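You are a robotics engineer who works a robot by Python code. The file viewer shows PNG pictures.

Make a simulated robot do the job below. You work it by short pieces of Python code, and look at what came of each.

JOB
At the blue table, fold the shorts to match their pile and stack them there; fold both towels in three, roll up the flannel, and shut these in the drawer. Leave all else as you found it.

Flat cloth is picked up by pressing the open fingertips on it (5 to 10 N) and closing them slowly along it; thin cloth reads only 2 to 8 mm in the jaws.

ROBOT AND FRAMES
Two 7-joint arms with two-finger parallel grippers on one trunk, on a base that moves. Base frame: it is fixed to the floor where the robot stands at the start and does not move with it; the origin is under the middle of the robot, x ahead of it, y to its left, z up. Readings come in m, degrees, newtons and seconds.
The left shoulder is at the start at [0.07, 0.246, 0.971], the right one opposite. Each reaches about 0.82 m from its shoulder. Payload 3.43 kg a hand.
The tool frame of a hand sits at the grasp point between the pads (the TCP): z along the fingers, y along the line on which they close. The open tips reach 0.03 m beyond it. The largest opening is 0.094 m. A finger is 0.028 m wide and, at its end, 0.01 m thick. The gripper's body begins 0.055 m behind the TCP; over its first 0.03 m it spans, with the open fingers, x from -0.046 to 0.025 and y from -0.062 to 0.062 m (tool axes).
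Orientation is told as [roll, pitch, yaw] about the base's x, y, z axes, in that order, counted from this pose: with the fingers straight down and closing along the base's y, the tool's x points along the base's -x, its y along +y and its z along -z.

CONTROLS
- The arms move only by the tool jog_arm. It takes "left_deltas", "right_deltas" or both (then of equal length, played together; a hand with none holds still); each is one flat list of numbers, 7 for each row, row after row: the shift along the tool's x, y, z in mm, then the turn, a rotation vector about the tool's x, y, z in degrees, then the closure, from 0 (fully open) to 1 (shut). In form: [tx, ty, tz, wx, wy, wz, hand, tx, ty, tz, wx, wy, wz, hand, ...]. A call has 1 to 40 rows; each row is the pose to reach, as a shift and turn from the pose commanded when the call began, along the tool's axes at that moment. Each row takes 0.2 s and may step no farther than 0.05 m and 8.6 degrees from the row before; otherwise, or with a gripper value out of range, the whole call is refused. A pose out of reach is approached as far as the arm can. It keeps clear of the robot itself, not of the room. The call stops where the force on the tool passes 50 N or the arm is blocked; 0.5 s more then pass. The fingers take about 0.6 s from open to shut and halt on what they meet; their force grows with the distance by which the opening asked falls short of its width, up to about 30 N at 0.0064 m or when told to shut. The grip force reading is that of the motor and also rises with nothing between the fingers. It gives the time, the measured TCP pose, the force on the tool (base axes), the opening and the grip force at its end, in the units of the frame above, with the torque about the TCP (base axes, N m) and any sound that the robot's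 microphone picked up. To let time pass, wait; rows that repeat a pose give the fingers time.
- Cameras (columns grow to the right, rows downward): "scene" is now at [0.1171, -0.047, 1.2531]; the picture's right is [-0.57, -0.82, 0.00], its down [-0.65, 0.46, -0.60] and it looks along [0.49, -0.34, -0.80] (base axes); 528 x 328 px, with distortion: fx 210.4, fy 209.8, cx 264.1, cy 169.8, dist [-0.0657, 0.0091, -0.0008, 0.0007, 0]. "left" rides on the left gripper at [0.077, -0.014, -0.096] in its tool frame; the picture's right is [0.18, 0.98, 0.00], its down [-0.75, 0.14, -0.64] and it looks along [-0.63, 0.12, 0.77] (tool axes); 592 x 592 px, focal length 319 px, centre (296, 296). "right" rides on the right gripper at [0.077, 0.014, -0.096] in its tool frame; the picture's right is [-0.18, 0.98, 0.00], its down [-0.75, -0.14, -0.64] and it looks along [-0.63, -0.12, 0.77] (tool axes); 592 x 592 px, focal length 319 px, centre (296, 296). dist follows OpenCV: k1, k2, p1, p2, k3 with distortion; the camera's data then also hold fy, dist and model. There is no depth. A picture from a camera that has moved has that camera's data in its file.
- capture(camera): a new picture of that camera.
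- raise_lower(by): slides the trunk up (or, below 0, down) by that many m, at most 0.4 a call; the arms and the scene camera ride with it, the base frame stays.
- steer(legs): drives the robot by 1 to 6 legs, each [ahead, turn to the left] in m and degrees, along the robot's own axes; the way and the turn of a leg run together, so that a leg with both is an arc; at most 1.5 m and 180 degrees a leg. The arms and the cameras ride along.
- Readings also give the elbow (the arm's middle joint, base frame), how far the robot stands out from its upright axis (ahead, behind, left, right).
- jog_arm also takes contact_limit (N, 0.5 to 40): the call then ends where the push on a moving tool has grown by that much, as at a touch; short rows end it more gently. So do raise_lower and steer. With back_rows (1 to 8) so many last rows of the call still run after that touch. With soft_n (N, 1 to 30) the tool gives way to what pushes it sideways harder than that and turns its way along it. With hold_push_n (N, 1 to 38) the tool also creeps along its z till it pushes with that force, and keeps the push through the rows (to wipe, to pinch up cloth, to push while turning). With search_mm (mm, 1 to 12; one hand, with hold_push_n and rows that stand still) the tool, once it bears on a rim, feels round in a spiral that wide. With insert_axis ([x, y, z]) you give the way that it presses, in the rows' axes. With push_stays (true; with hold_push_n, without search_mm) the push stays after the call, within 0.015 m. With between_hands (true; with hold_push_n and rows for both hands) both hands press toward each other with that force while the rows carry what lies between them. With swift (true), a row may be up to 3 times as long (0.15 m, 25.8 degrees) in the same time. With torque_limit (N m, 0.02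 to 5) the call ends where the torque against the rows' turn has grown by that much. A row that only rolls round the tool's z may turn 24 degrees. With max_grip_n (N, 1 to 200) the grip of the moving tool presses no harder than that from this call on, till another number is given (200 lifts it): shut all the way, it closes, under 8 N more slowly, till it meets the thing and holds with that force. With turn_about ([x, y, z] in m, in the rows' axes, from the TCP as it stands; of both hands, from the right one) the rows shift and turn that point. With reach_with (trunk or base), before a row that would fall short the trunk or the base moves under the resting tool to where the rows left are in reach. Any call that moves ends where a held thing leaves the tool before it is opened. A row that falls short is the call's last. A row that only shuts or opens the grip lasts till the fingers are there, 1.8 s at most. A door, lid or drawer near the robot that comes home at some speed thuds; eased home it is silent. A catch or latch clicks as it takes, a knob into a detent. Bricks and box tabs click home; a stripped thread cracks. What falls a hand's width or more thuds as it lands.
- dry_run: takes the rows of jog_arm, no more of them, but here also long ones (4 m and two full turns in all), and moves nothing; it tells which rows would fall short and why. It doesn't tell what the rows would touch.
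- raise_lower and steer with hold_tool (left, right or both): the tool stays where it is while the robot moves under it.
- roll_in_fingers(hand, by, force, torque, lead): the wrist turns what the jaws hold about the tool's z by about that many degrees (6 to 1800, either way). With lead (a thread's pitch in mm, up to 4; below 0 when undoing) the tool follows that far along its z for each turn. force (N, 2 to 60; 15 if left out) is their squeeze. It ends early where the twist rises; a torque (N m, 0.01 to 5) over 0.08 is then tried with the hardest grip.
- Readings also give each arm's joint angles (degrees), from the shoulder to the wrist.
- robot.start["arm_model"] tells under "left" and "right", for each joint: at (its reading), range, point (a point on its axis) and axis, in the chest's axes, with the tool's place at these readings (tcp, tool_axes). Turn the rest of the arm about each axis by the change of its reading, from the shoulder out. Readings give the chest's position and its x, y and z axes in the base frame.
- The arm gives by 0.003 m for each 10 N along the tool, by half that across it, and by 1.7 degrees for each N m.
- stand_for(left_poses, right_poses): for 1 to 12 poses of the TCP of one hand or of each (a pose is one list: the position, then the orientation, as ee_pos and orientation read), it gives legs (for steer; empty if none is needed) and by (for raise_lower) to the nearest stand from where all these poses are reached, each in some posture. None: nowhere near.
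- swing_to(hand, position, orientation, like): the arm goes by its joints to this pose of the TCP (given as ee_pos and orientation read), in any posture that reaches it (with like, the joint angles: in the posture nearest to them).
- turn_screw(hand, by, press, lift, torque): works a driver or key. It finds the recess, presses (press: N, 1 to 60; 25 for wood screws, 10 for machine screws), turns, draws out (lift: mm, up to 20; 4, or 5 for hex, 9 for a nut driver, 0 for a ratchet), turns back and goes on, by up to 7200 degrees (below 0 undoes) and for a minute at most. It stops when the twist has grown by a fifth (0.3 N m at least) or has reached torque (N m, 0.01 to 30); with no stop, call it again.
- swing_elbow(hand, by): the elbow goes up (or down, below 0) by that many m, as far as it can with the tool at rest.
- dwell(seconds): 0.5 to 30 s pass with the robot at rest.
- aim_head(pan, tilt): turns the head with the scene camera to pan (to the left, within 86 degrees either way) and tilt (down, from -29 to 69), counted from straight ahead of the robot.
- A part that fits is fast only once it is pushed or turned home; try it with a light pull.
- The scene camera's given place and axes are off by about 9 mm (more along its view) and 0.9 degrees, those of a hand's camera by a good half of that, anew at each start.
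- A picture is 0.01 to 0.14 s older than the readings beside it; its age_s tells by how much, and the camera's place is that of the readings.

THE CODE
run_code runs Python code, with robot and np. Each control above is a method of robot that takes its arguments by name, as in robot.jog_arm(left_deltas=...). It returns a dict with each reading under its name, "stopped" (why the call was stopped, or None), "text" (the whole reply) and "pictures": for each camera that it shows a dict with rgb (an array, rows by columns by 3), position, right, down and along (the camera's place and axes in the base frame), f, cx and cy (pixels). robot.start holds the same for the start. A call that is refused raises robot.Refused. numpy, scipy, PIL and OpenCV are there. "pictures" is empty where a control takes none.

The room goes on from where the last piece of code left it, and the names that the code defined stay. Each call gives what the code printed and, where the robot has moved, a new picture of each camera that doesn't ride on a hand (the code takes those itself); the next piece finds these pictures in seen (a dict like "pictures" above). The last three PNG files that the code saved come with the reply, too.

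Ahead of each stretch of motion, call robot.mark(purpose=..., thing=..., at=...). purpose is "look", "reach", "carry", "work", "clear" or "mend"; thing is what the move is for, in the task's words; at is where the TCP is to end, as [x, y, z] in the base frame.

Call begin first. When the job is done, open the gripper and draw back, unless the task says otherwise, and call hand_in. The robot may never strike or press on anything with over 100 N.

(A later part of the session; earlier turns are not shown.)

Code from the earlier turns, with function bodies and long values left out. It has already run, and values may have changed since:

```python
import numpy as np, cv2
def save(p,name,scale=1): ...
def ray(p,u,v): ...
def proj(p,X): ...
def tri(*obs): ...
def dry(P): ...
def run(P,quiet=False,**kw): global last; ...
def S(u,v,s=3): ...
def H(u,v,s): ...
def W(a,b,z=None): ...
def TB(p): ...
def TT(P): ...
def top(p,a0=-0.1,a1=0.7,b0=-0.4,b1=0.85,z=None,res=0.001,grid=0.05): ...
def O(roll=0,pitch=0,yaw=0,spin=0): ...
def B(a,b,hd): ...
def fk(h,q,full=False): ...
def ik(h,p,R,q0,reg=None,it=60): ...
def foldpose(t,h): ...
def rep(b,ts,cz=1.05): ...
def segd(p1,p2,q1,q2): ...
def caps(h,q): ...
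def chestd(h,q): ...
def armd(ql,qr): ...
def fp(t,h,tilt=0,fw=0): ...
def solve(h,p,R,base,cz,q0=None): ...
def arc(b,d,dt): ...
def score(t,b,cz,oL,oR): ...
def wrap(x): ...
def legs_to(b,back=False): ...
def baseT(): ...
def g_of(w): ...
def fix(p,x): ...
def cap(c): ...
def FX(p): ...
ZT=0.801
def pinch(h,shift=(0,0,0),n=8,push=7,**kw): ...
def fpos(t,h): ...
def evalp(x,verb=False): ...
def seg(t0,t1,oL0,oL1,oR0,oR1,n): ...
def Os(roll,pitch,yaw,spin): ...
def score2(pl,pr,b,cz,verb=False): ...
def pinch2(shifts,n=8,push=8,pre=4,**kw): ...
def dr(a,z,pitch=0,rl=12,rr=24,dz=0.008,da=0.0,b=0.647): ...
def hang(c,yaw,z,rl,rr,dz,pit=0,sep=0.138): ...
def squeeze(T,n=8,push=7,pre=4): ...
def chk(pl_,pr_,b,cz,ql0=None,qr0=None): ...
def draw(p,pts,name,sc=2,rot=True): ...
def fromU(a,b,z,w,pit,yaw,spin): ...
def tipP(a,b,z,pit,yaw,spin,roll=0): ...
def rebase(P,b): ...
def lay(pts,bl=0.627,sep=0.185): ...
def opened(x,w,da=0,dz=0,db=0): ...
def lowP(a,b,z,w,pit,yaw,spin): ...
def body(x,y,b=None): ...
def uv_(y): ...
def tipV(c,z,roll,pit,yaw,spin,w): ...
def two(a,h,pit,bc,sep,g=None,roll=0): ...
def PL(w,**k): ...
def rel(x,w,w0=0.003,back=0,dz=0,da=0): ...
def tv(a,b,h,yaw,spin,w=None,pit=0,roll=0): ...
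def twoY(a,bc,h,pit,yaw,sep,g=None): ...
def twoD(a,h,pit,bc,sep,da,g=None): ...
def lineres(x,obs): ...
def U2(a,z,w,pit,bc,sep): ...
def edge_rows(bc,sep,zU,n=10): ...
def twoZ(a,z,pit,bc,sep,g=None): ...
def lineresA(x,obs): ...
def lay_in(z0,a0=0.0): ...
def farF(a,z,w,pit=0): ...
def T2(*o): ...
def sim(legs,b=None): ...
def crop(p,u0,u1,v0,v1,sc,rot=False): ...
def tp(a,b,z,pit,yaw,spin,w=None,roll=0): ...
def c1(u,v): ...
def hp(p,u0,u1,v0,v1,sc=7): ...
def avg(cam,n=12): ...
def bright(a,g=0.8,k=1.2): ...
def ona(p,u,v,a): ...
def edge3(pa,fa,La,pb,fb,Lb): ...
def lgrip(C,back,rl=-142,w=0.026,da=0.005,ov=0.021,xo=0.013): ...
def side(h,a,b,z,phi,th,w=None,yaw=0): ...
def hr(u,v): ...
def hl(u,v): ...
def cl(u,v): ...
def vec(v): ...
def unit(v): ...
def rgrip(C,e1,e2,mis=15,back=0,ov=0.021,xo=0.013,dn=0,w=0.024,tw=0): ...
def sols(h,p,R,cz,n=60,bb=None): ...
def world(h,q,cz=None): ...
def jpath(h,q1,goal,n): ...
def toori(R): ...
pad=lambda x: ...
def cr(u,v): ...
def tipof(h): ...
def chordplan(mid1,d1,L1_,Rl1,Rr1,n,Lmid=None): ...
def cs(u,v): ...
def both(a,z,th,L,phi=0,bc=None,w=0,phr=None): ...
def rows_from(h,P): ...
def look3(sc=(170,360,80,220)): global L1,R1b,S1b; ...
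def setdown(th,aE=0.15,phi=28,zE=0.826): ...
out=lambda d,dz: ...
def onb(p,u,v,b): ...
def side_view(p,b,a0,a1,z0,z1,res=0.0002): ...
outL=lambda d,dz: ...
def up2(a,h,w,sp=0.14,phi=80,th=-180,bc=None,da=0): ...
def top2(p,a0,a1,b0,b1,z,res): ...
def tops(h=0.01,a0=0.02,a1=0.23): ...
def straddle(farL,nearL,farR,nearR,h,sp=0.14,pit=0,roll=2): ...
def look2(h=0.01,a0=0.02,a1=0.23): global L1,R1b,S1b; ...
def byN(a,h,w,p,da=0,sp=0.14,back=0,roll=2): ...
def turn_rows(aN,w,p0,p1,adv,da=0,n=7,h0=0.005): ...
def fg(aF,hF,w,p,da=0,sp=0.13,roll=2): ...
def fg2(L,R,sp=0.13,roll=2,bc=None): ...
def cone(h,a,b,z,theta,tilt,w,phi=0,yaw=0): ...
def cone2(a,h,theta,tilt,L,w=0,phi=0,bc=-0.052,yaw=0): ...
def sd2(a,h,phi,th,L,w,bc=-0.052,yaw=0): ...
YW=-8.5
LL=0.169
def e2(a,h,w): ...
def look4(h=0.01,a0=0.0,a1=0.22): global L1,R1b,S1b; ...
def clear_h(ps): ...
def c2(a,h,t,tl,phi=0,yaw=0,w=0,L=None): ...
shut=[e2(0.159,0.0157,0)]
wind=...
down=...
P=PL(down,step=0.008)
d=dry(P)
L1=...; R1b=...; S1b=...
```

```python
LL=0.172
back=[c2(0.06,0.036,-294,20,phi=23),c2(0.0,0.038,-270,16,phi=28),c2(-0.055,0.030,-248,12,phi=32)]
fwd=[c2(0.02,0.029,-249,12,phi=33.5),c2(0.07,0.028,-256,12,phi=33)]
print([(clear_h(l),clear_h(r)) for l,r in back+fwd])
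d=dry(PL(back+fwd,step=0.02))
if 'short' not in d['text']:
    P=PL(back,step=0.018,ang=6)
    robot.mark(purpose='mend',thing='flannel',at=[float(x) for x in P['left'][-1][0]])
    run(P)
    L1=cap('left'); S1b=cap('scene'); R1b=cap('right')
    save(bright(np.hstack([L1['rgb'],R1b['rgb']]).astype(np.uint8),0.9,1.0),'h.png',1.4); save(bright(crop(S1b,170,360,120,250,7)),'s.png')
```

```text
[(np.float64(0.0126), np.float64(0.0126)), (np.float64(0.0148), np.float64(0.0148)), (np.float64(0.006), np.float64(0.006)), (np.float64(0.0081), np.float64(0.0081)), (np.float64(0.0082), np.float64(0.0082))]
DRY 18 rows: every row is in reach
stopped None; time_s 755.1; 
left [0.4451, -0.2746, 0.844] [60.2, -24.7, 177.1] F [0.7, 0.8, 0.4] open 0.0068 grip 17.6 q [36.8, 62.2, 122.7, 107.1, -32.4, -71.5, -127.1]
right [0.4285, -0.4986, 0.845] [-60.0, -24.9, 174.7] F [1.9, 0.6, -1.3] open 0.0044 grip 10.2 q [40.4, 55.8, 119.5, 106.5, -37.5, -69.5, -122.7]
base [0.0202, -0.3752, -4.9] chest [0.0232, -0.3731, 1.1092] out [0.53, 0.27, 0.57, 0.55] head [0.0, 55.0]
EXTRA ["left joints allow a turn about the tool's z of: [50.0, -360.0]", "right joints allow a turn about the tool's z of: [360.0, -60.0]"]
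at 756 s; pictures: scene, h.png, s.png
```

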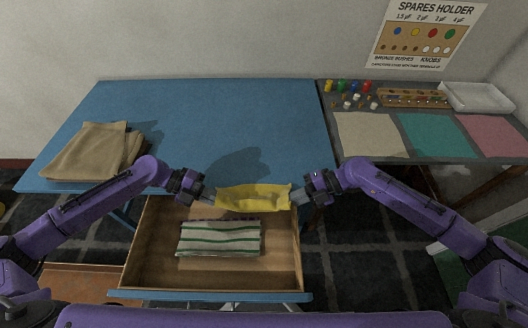

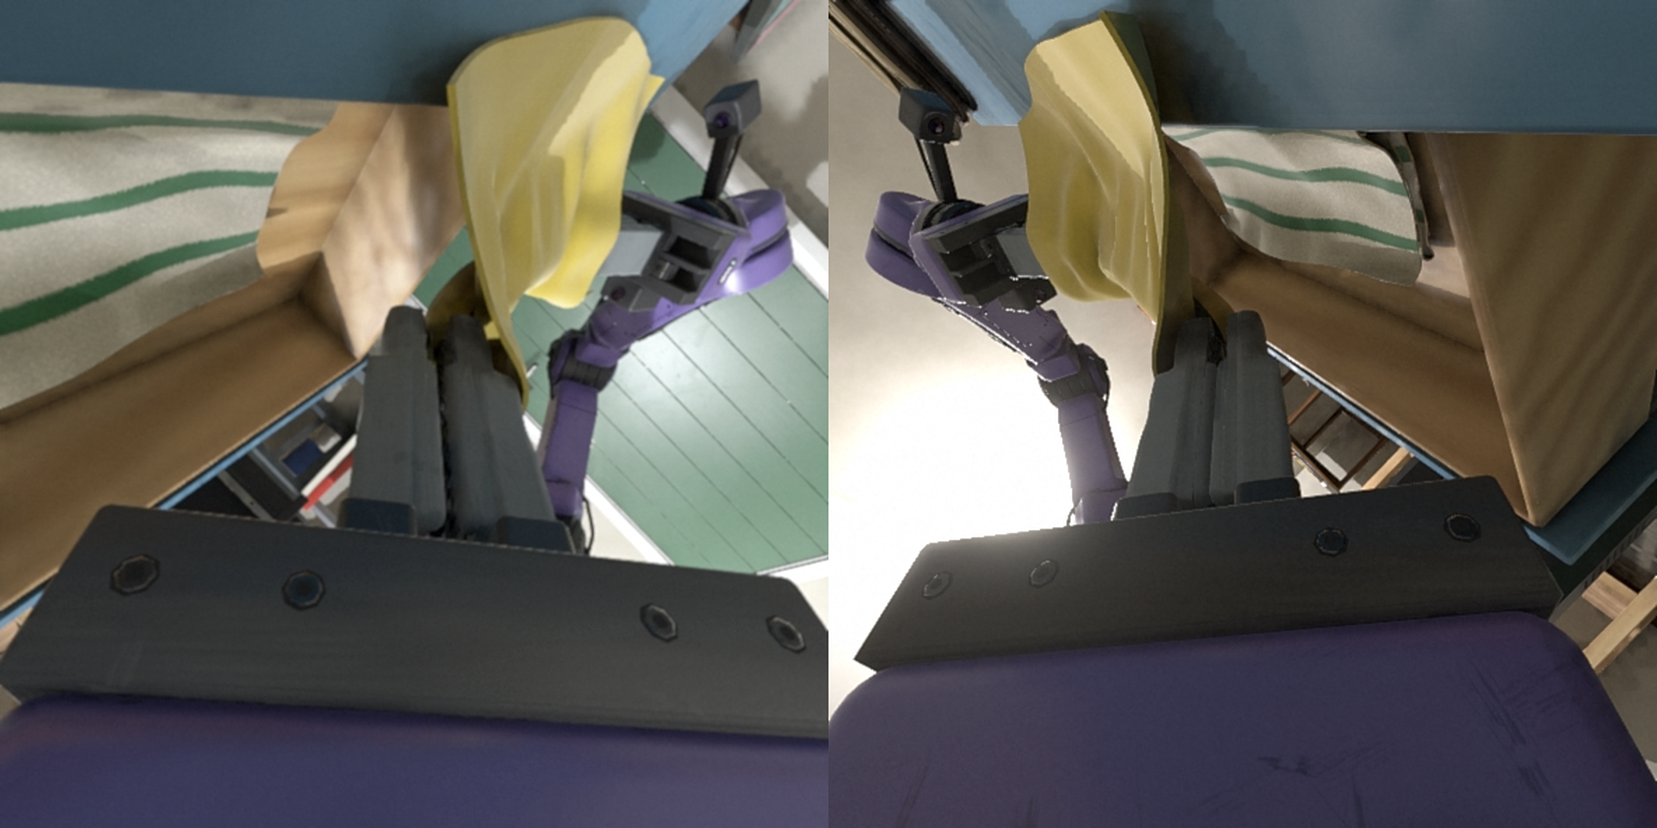

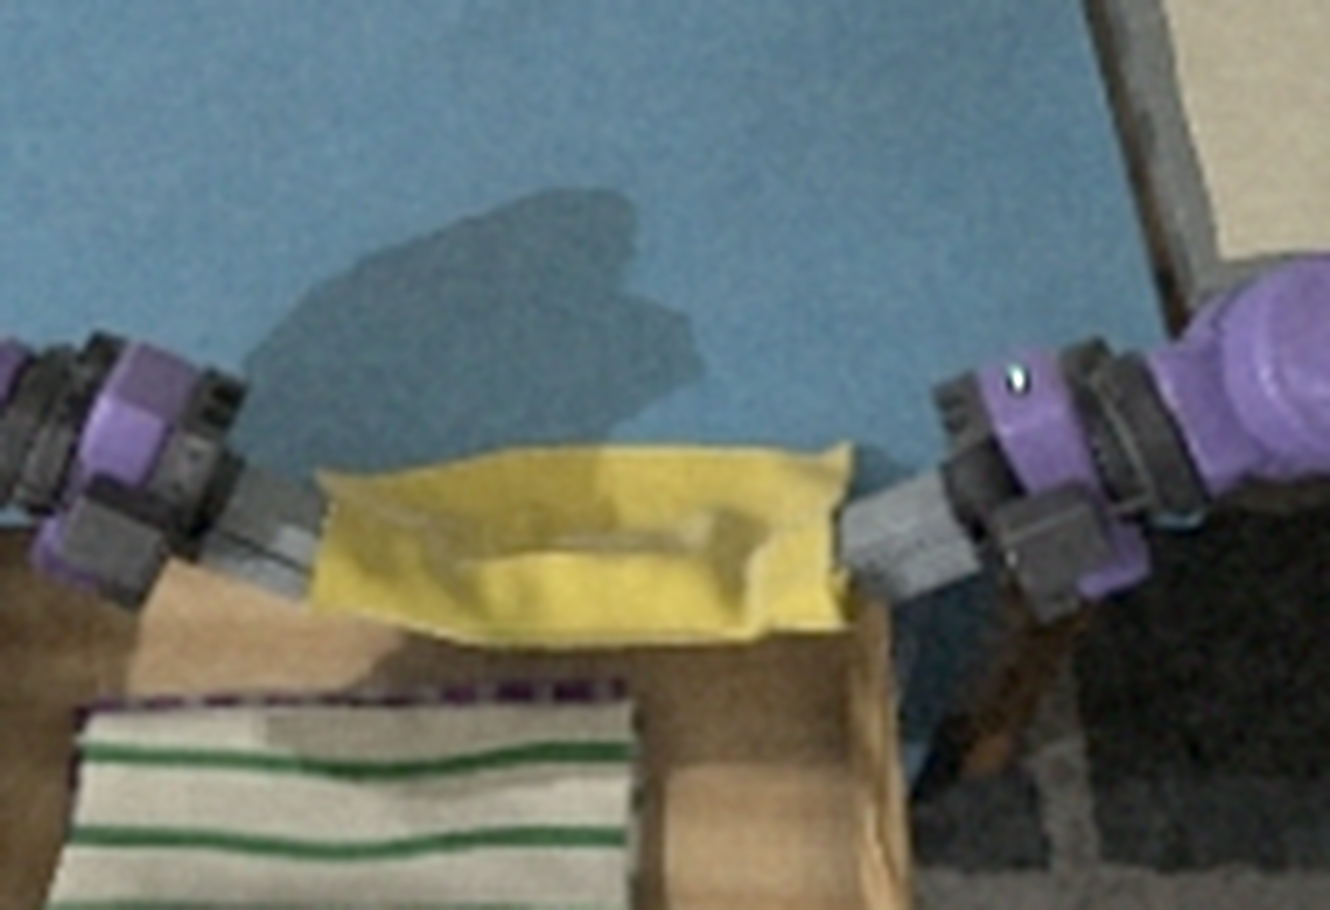

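```python
P=PL([c2(-0.10,0.030,-248,12,phi=32)],step=0.015); d=dry(P)
if 'short' not in d['text']:
    run(P)
    L1=cap('left'); S1b=cap('scene'); R1b=cap('right')
    save(bright(np.hstack([L1['rgb'],R1b['rgb']]).astype(np.uint8),0.9,1.0),'h.png',1.4); save(bright(crop(S1b,170,360,120,250,7)),'s.png')
    print(TB(L1['position']),TB(R1b['position']))
```

```text
DRY 4 rows: every row is in reach
stopped None; time_s 760.5; 
left [0.4013, -0.2704, 0.8444] [60.3, -24.6, 176.5] F [0.6, 0.9, 0.2] open 0.0068 grip 18.4 q [33.1, 69.1, 121.9, 116.2, -32.9, -65.7, -130.7]
right [0.3838, -0.4939, 0.8443] [-60.1, -24.8, 174.4] F [1.6, -0.1, -0.3] open 0.0044 grip 9.6 q [36.7, 62.3, 118.4, 116.4, -40.2, -62.4, -124.5]
base [0.0202, -0.3752, -4.9] chest [0.0236, -0.3731, 1.1092] out [0.48, 0.27, 0.58, 0.57] head [0.0, 55.0]
EXTRA ["left joints allow a turn about the tool's z of: [50.0, -320.0]", "right joints allow a turn about the tool's z of: [360.0, -60.0]"]
[-0.015  0.152  0.843] [-0.009 -0.261  0.843]
at 761 s; pictures: scene, h.png, s.png
```

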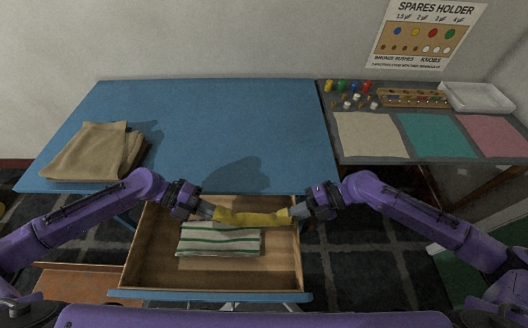

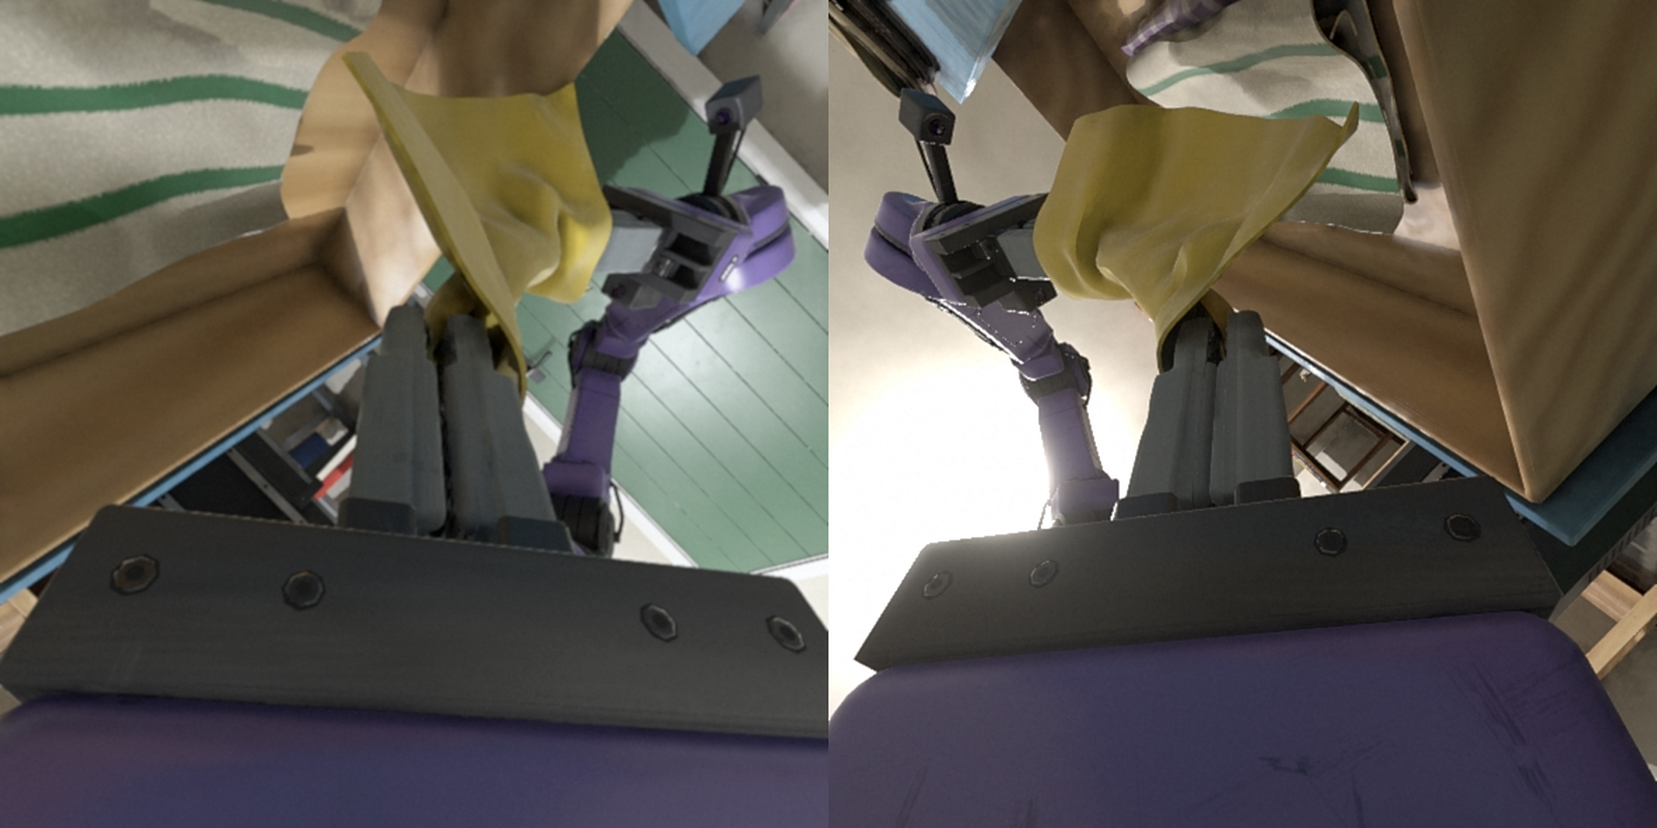

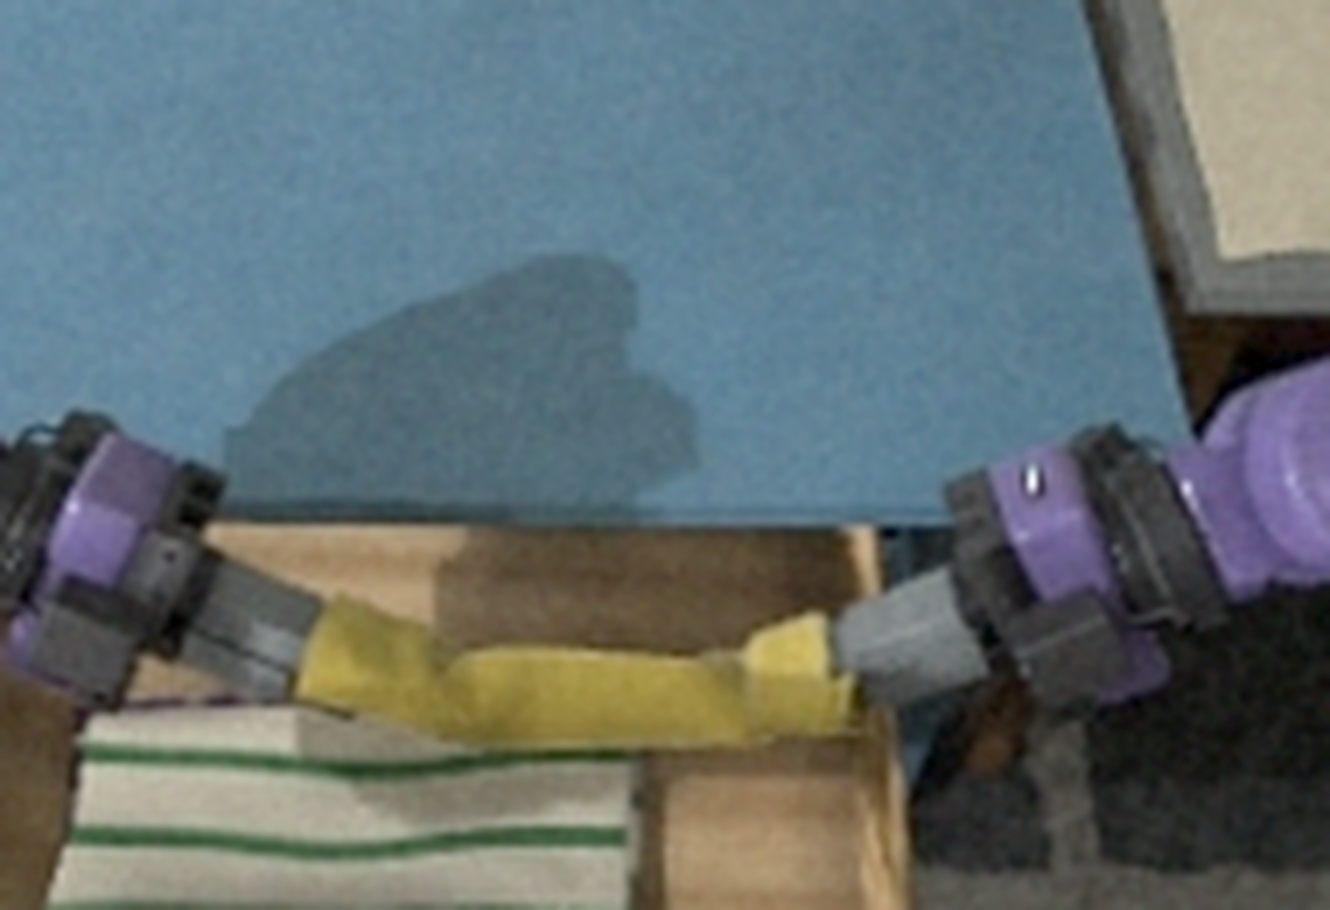

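```python
for nm,o in (('left corner',((L1,246,38),(R1b,183,82))),('right corner',((L1,409,61),(R1b,376,72)))):
    X,res=tri(*o); print(nm,TB(X)-[0,0,ZT],np.round(res,4))
for b in (0.0,-0.05,-0.1):
    print(b,[np.round(onb(L1,u,v,b)-[0,0,ZT],3) for u,v in ((280,60),(320,70),(360,68))])
print(edge3(L1,lambda u,v:(u,v),[(285,62),(310,68),(335,70),(360,69),(385,66)],R1b,lambda u,v:(u,v),[(183,82),(215,75),(250,77),(290,82),(320,86),(350,84),(366,90)])-[0,0,ZT,0])
```

```text
left corner [-0.049  0.057 -0.018] [0.002 0.002]
right corner [-0.05  -0.171 -0.024] [0.004 0.004]
0.0 [array([-0.063,  0.   , -0.036]), array([-0.054,  0.   , -0.018]), array([-0.043,  0.   , -0.004])]
-0.05 [array([-0.079, -0.05 , -0.062]), array([-0.067, -0.05 , -0.038]), array([-0.052, -0.05 , -0.019])]
-0.1 [array([-0.095, -0.1  , -0.088]), array([-0.08 , -0.1  , -0.057]), array([-0.061, -0.1  , -0.034])]
[[-0.069 -0.023 -0.045  0.   ]
 [-0.07  -0.051 -0.044  0.   ]
 [-0.066 -0.071 -0.038  0.   ]
 [-0.058 -0.08  -0.028  0.   ]
 [-0.048 -0.079 -0.016  0.   ]]
at 761 s; pictures: none, as the robot has not moved
```

```python
P=PL([c2(-0.05,0.029,-248,12,phi=33),c2(0.02,0.028,-249,12,phi=33.5),c2(0.075,0.027,-256,12,phi=33)],step=0.012); d=dry(P)
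if 'short' not in d['text']:
    robot.mark(purpose='carry',thing='flannel',at=[float(x) for x in P['left'][-1][0]])
    run(P)
    L1=cap('left'); S1b=cap('scene'); R1b=cap('right')
    save(bright(np.hstack([L1['rgb'],R1b['rgb']]).astype(np.uint8),0.9,1.0),'h.png',1.4); save(bright(crop(S1b,170,360,90,220,7)),'s.png')
    print(TB(L1['position']),TB(R1b['position']))
```

```text
DRY 16 rows: every row is in reach
stopped None; time_s 766.1; 
left [0.5765, -0.285, 0.8422] [58.5, -18.2, 172.8] F [0.2, 0.7, 0.3] open 0.0068 grip 18.0 q [53.3, 40.1, 119.8, 71.6, -29.2, -92.0, -129.7]
right [0.5588, -0.5076, 0.8426] [-58.7, -18.3, 178.1] F [1.7, 0.3, -0.3] open 0.0044 grip 10.0 q [54.8, 35.4, 117.6, 71.2, -32.1, -87.9, -128.7]
base [0.0202, -0.3752, -4.9] chest [0.0234, -0.3731, 1.1088] out [0.66, 0.27, 0.49, 0.47] head [0.0, 55.0]
EXTRA ["left joints allow a turn about the tool's z of: [50.0, -340.0]", "right joints allow a turn about the tool's z of: [340.0, -50.0]"]
[0.167 0.144 0.853] [ 0.173 -0.254  0.853]
at 766 s; pictures: scene, h.png, s.png
```

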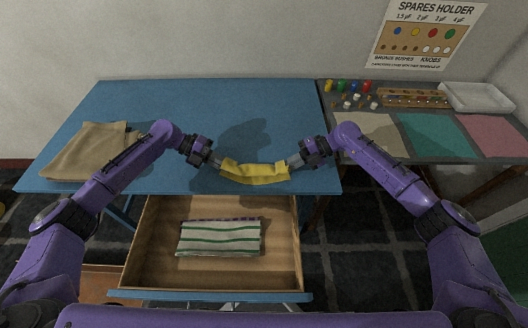

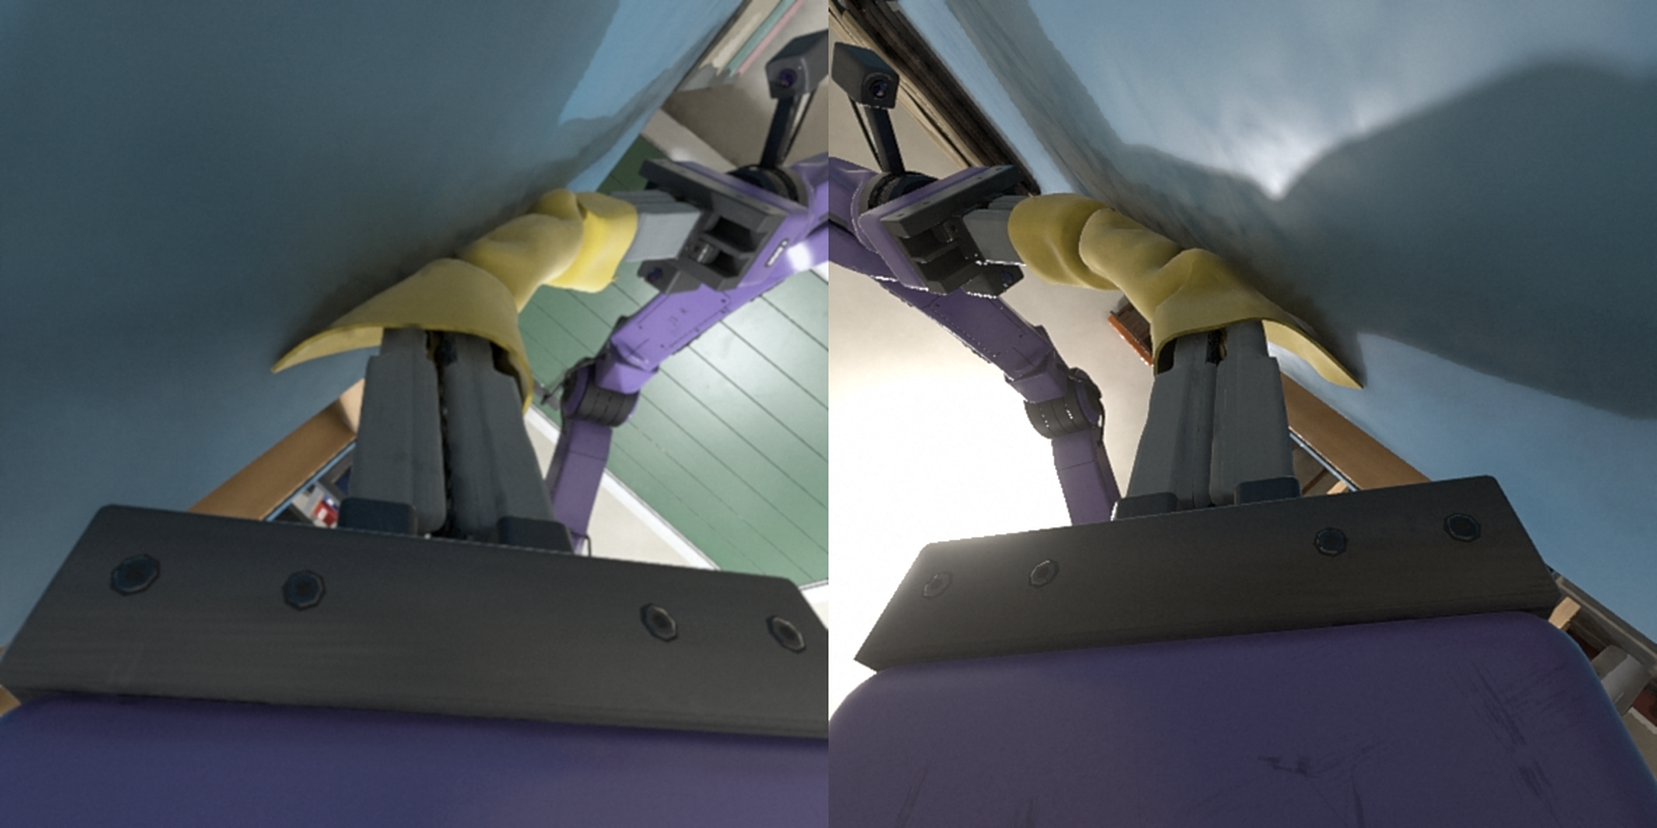

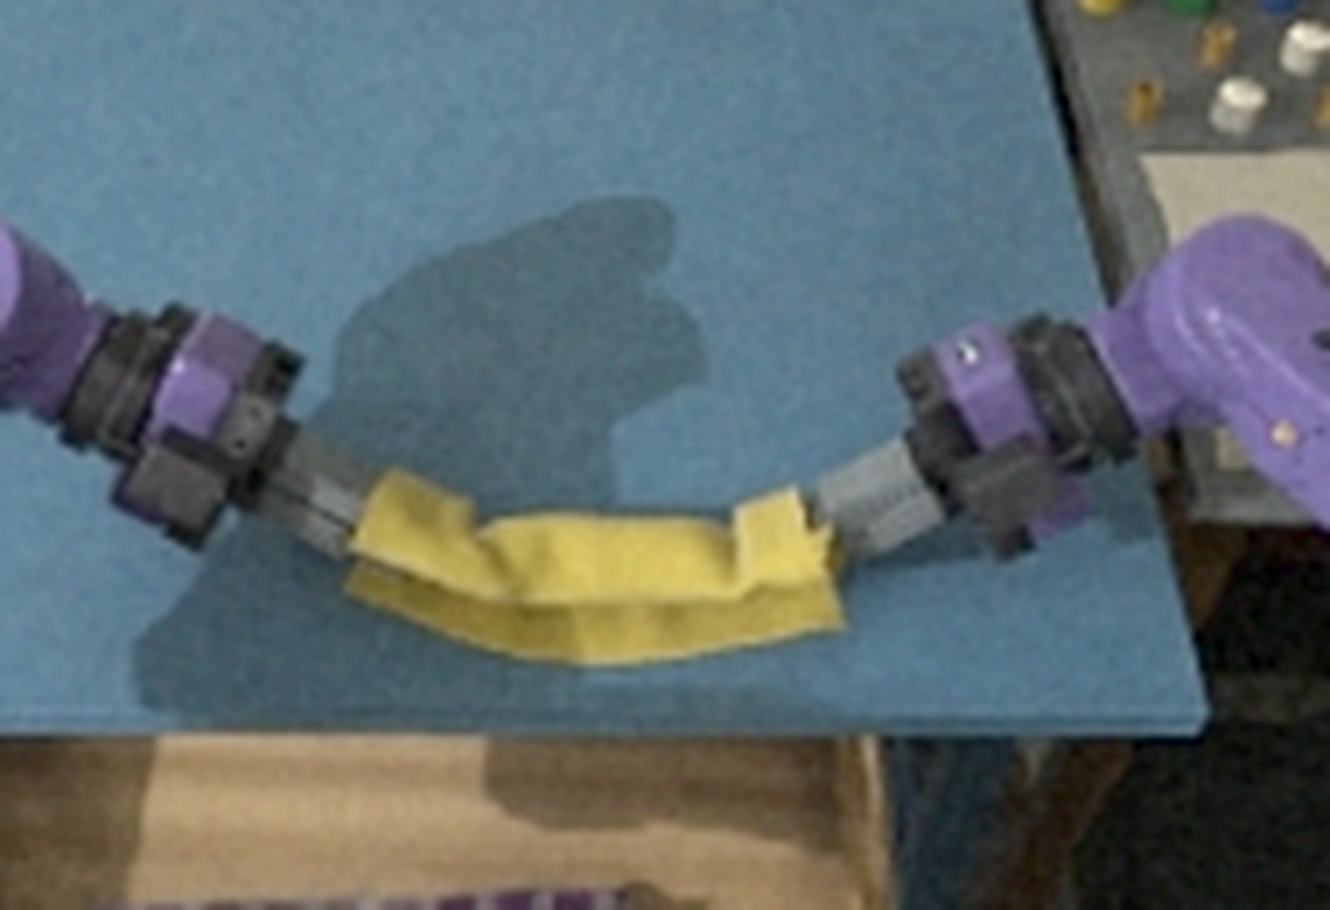

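```python
e0=c2(0.080,0.026,-270,12,phi=31,L=0.176); e1=c2(0.080,0.026,-270,12,phi=31,L=0.177,w=0.0135)
def backz(ps,d_): return tuple((p-d_*R[:,2],R,g) for p,R,g in ps)
print(clear_h(e0[0]),clear_h(e0[1]))
P=PL([e0,e1,e1,backz(e1,0.03),backz(e1,0.068)],minrows=[3,1,3,5,4]); d=dry(P)
if 'short' not in d['text']:
    robot.mark(purpose='clear',thing='flannel',at=[float(x) for x in P['left'][-1][0]])
    run(P)
    L1=cap('left'); S1b=cap('scene'); R1b=cap('right')
    save(bright(np.hstack([L1['rgb'],R1b['rgb']]).astype(np.uint8),0.9,1.0),'h.png',1.4); save(bright(crop(S1b,170,360,90,220,7)),'s.png')
    print(TB(L1['position']),TB(R1b['position']))
```

```text
0.0096 0.0096
DRY 16 rows: every row is in reach
stopped None; time_s 770.8; 
left [0.5994, -0.2278, 0.8759] [59.8, -6.2, 165.3] F [0.4, 0.8, 0.1] open 0.0136 grip 0.0 q [56.5, 42.0, 123.6, 65.2, -22.9, -104.7, -140.1]
right [0.5733, -0.5679, 0.8763] [-59.8, -6.0, -174.0] F [1.5, -0.2, 0.0] open 0.0133 grip 0.1 q [57.6, 37.8, 121.8, 66.0, -26.2, -100.2, -139.7]
base [0.0202, -0.3752, -4.9] chest [0.0233, -0.3731, 1.1096] out [0.69, 0.27, 0.5, 0.48] head [0.0, 55.0]
EXTRA ["left joints allow a turn about the tool's z of: [40.0, -350.0]", "right joints allow a turn about the tool's z of: [350.0, -40.0]"]
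[0.192 0.193 0.901] [ 0.2   -0.302  0.903]
at 771 s; pictures: scene, h.png, s.png
```

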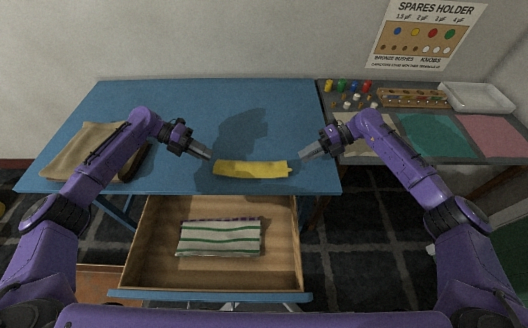

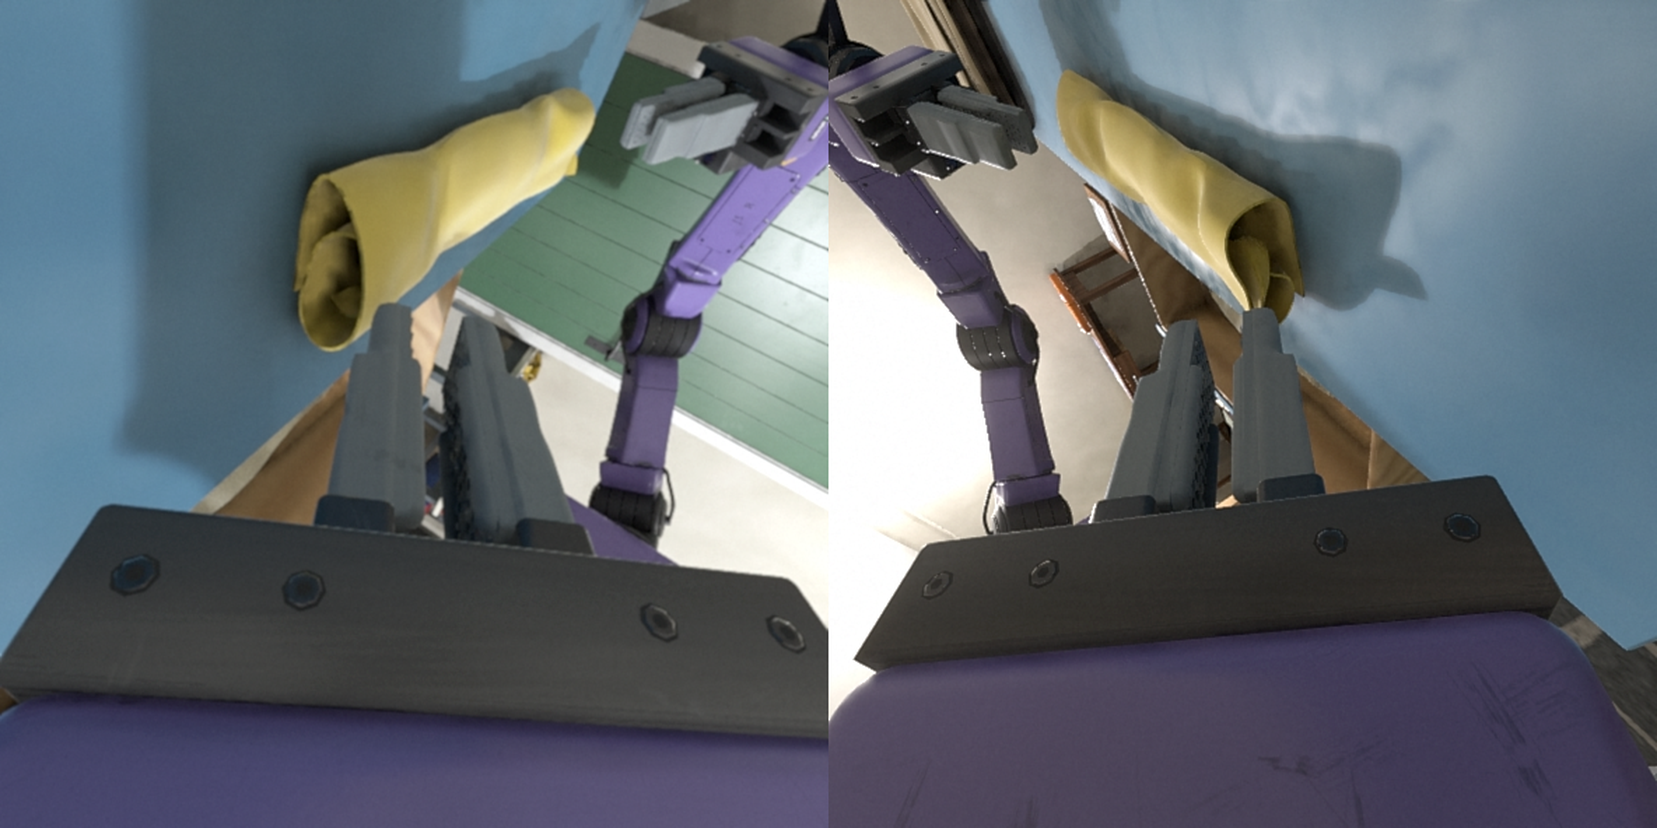

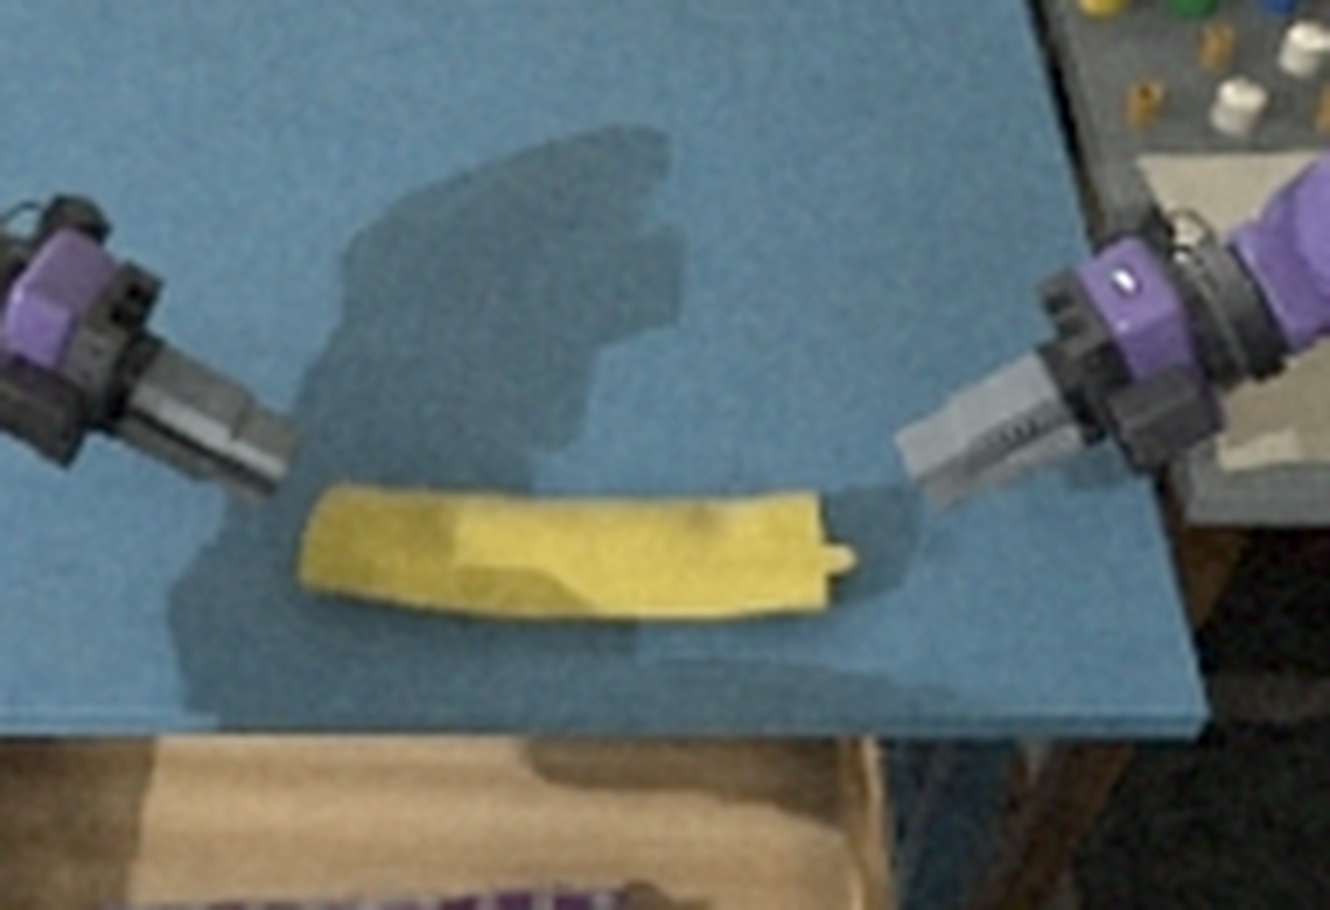

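```python
def rotcrop(p,u,v,r,sc):
    "upright enlarged view about a pixel"
    upv=np.array([np.dot(p['right'],[0,0,1]),np.dot(p['down'],[0,0,1])]); o,w=ray(p,u,v); q=proj(p,np.array([o+w*0.15,o+w*0.15+[0,0,0.002]])); upv=q[1]-q[0]
    ang=np.degrees(np.arctan2(upv[0],-upv[1])); M=cv2.getRotationMatrix2D((float(u),float(v)),float(ang),sc); M[:,2]+=np.array([r*sc-u,r*sc-v])
    return cv2.warpAffine(np.clip(p['rgb'],0,255).astype(np.uint8),M,(2*r*sc,2*r*sc),flags=cv2.INTER_CUBIC)
save(bright(np.hstack([rotcrop(L1,240,185,78,5),rotcrop(R1b,308,182,78,5)]),0.6,1.05),'h.png')
save(top2(S1b,0.0,0.16,-0.22,0.13,ZT+0.013,0.0003),'t.png')
for nm,p,b,pts in (('L',L1,0.08,((228,124),(214,208),(238,250),(259,195))),('R',R1b,-0.17,((318,141),(337,209),(318,232),(284,175)))):
    print(nm,[np.round(onb(p,u,v,b)-[0,0,ZT],3) for u,v in pts])
```

```text
L [array([0.121, 0.08 , 0.006]), array([ 0.07 ,  0.08 , -0.004]), array([0.049, 0.08 , 0.015]), array([0.095, 0.08 , 0.026])]
R [array([ 0.121, -0.17 ,  0.019]), array([ 0.076, -0.17 ,  0.012]), array([ 0.067, -0.17 ,  0.027]), array([ 0.114, -0.17 ,  0.041])]
at 771 s; pictures: h.png, t.png
```

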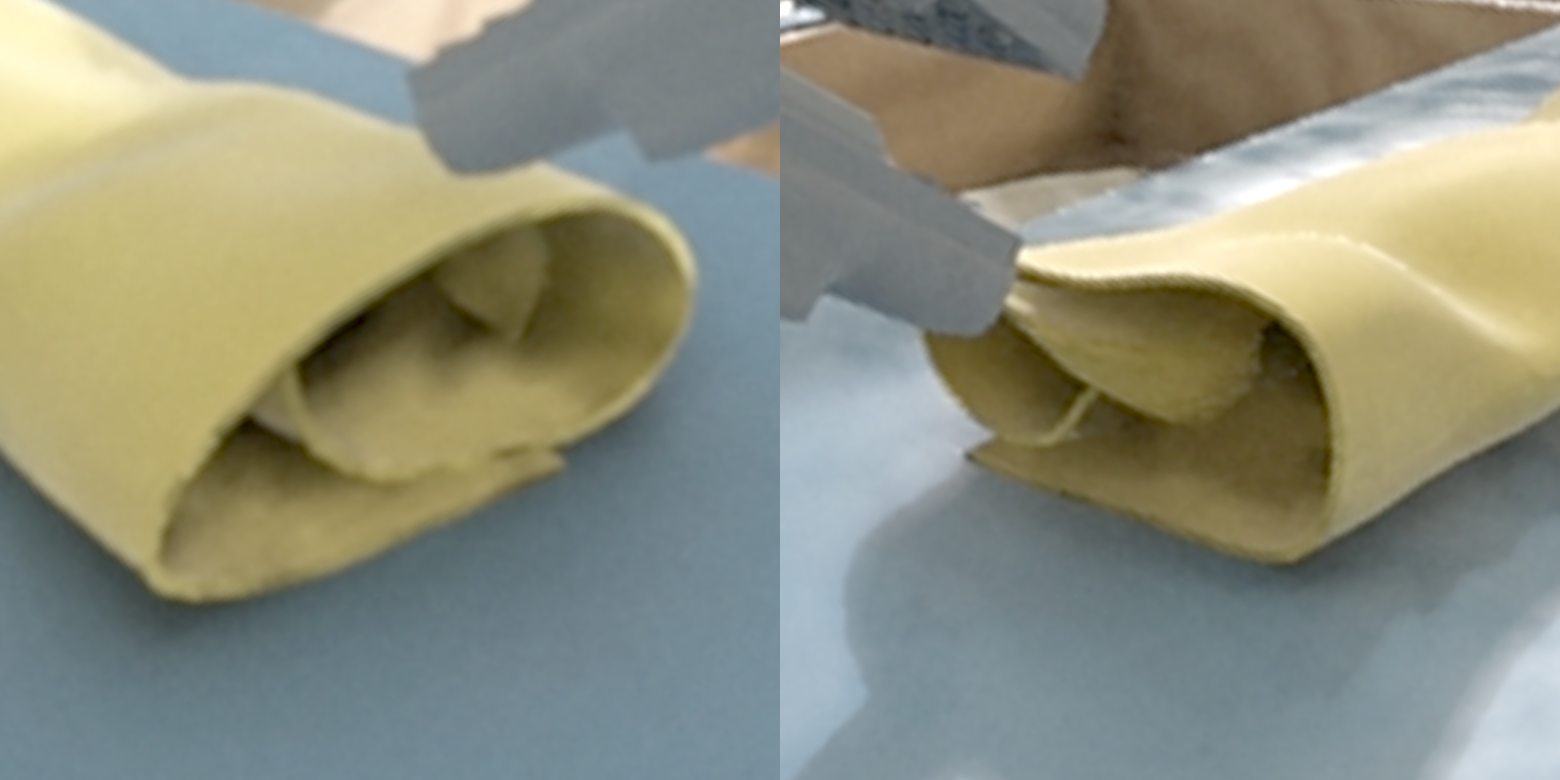

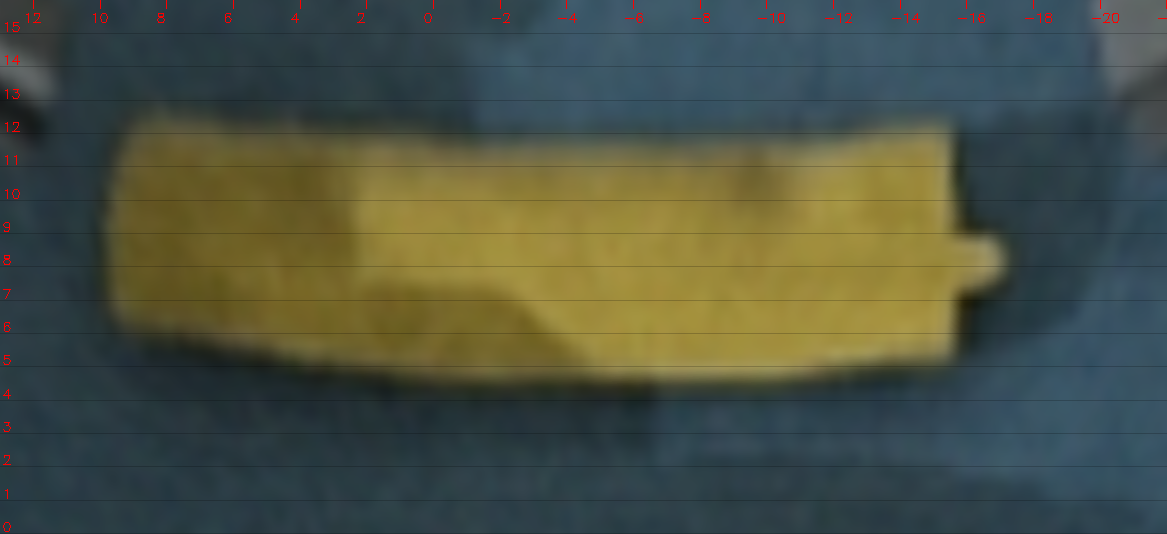

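```python
BR=-0.03
ap=[sd2(0.09,0.075,38,-228,0.25,0.045,bc=-0.038),sd2(0.087,0.052,43,-180,0.17,0.092,bc=BR,yaw=-2)]
def c3(a,h,t,tl,phi,w,L=0.15,yaw=0): return cone2(a,h,t,tl,L,w,phi,bc=BR,yaw=yaw)
sq=[c3(0.087,0.0145,-180,-43,0,0.092,yaw=-2),c3(0.103,0.018,-180,-43,0,0.014,yaw=-1)]
ro=[c3(0.095,0.024,-205,-36,8,0.014),c3(0.088,0.027,-230,-27,19,0.014),c3(0.08,0.028,-255,-18,28,0.014)]
print([(clear_h(l),clear_h(r)) for l,r in ap+sq+ro])
d=dry(PL(ap+sq+ro))
if 'short' not in d['text']:
    P=PL(ap+[c3(0.087,0.032,-180,-43,0,0.092,L=0.155,yaw=-2)])
    robot.mark(purpose='reach',thing='flannel',at=[float(x) for x in P['left'][-1][0]])
    run(P)
    L1=cap('left'); S1b=cap('scene'); R1b=cap('right')
    save(bright(np.hstack([np.rot90(L1['rgb'],2),np.rot90(R1b['rgb'],2)]).astype(np.uint8),0.8,1.0),'h.png',1.4); save(bright(crop(S1b,170,360,90,220,7)),'s.png')
    print(TB(L1['position']),TB(R1b['position']))
```

```text
[(np.float64(0.0692), np.float64(0.0692)), (np.float64(0.0534), np.float64(0.0534)), (np.float64(0.0159), np.float64(0.0159)), (np.float64(0.0194), np.float64(0.0194)), (np.float64(0.0151), np.float64(0.0151)), (np.float64(0.0175), np.float64(0.0175)), (np.float64(0.0139), np.float64(0.0139))]
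DRY 27 rows: every row is in reach
stopped None; time_s 774.1; 
left [0.5848, -0.2781, 0.8536] [0.1, -46.9, -96.7] F [0.1, 1.7, 0.6] open 0.0918 grip 0.0 q [66.1, 48.9, 103.2, 84.5, -40.6, -72.8, -50.9]
right [0.563, -0.475, 0.853] [0.3, -47.1, 83.5] F [1.0, -1.3, -0.3] open 0.0921 grip 0.2 q [68.3, 41.0, 99.2, 87.5, -50.8, -61.8, -41.0]
base [0.0202, -0.3752, -4.9] chest [0.0232, -0.3731, 1.1086] out [0.62, 0.27, 0.52, 0.49] head [0.0, 55.0]
EXTRA ["left joints allow a turn about the tool's z of: [130.0, -280.0]", "right joints allow a turn about the tool's z of: [280.0, -140.0]"]
[0.078 0.188 0.863] [ 0.06  -0.257  0.865]
at 774 s; pictures: scene, h.png, s.png
```

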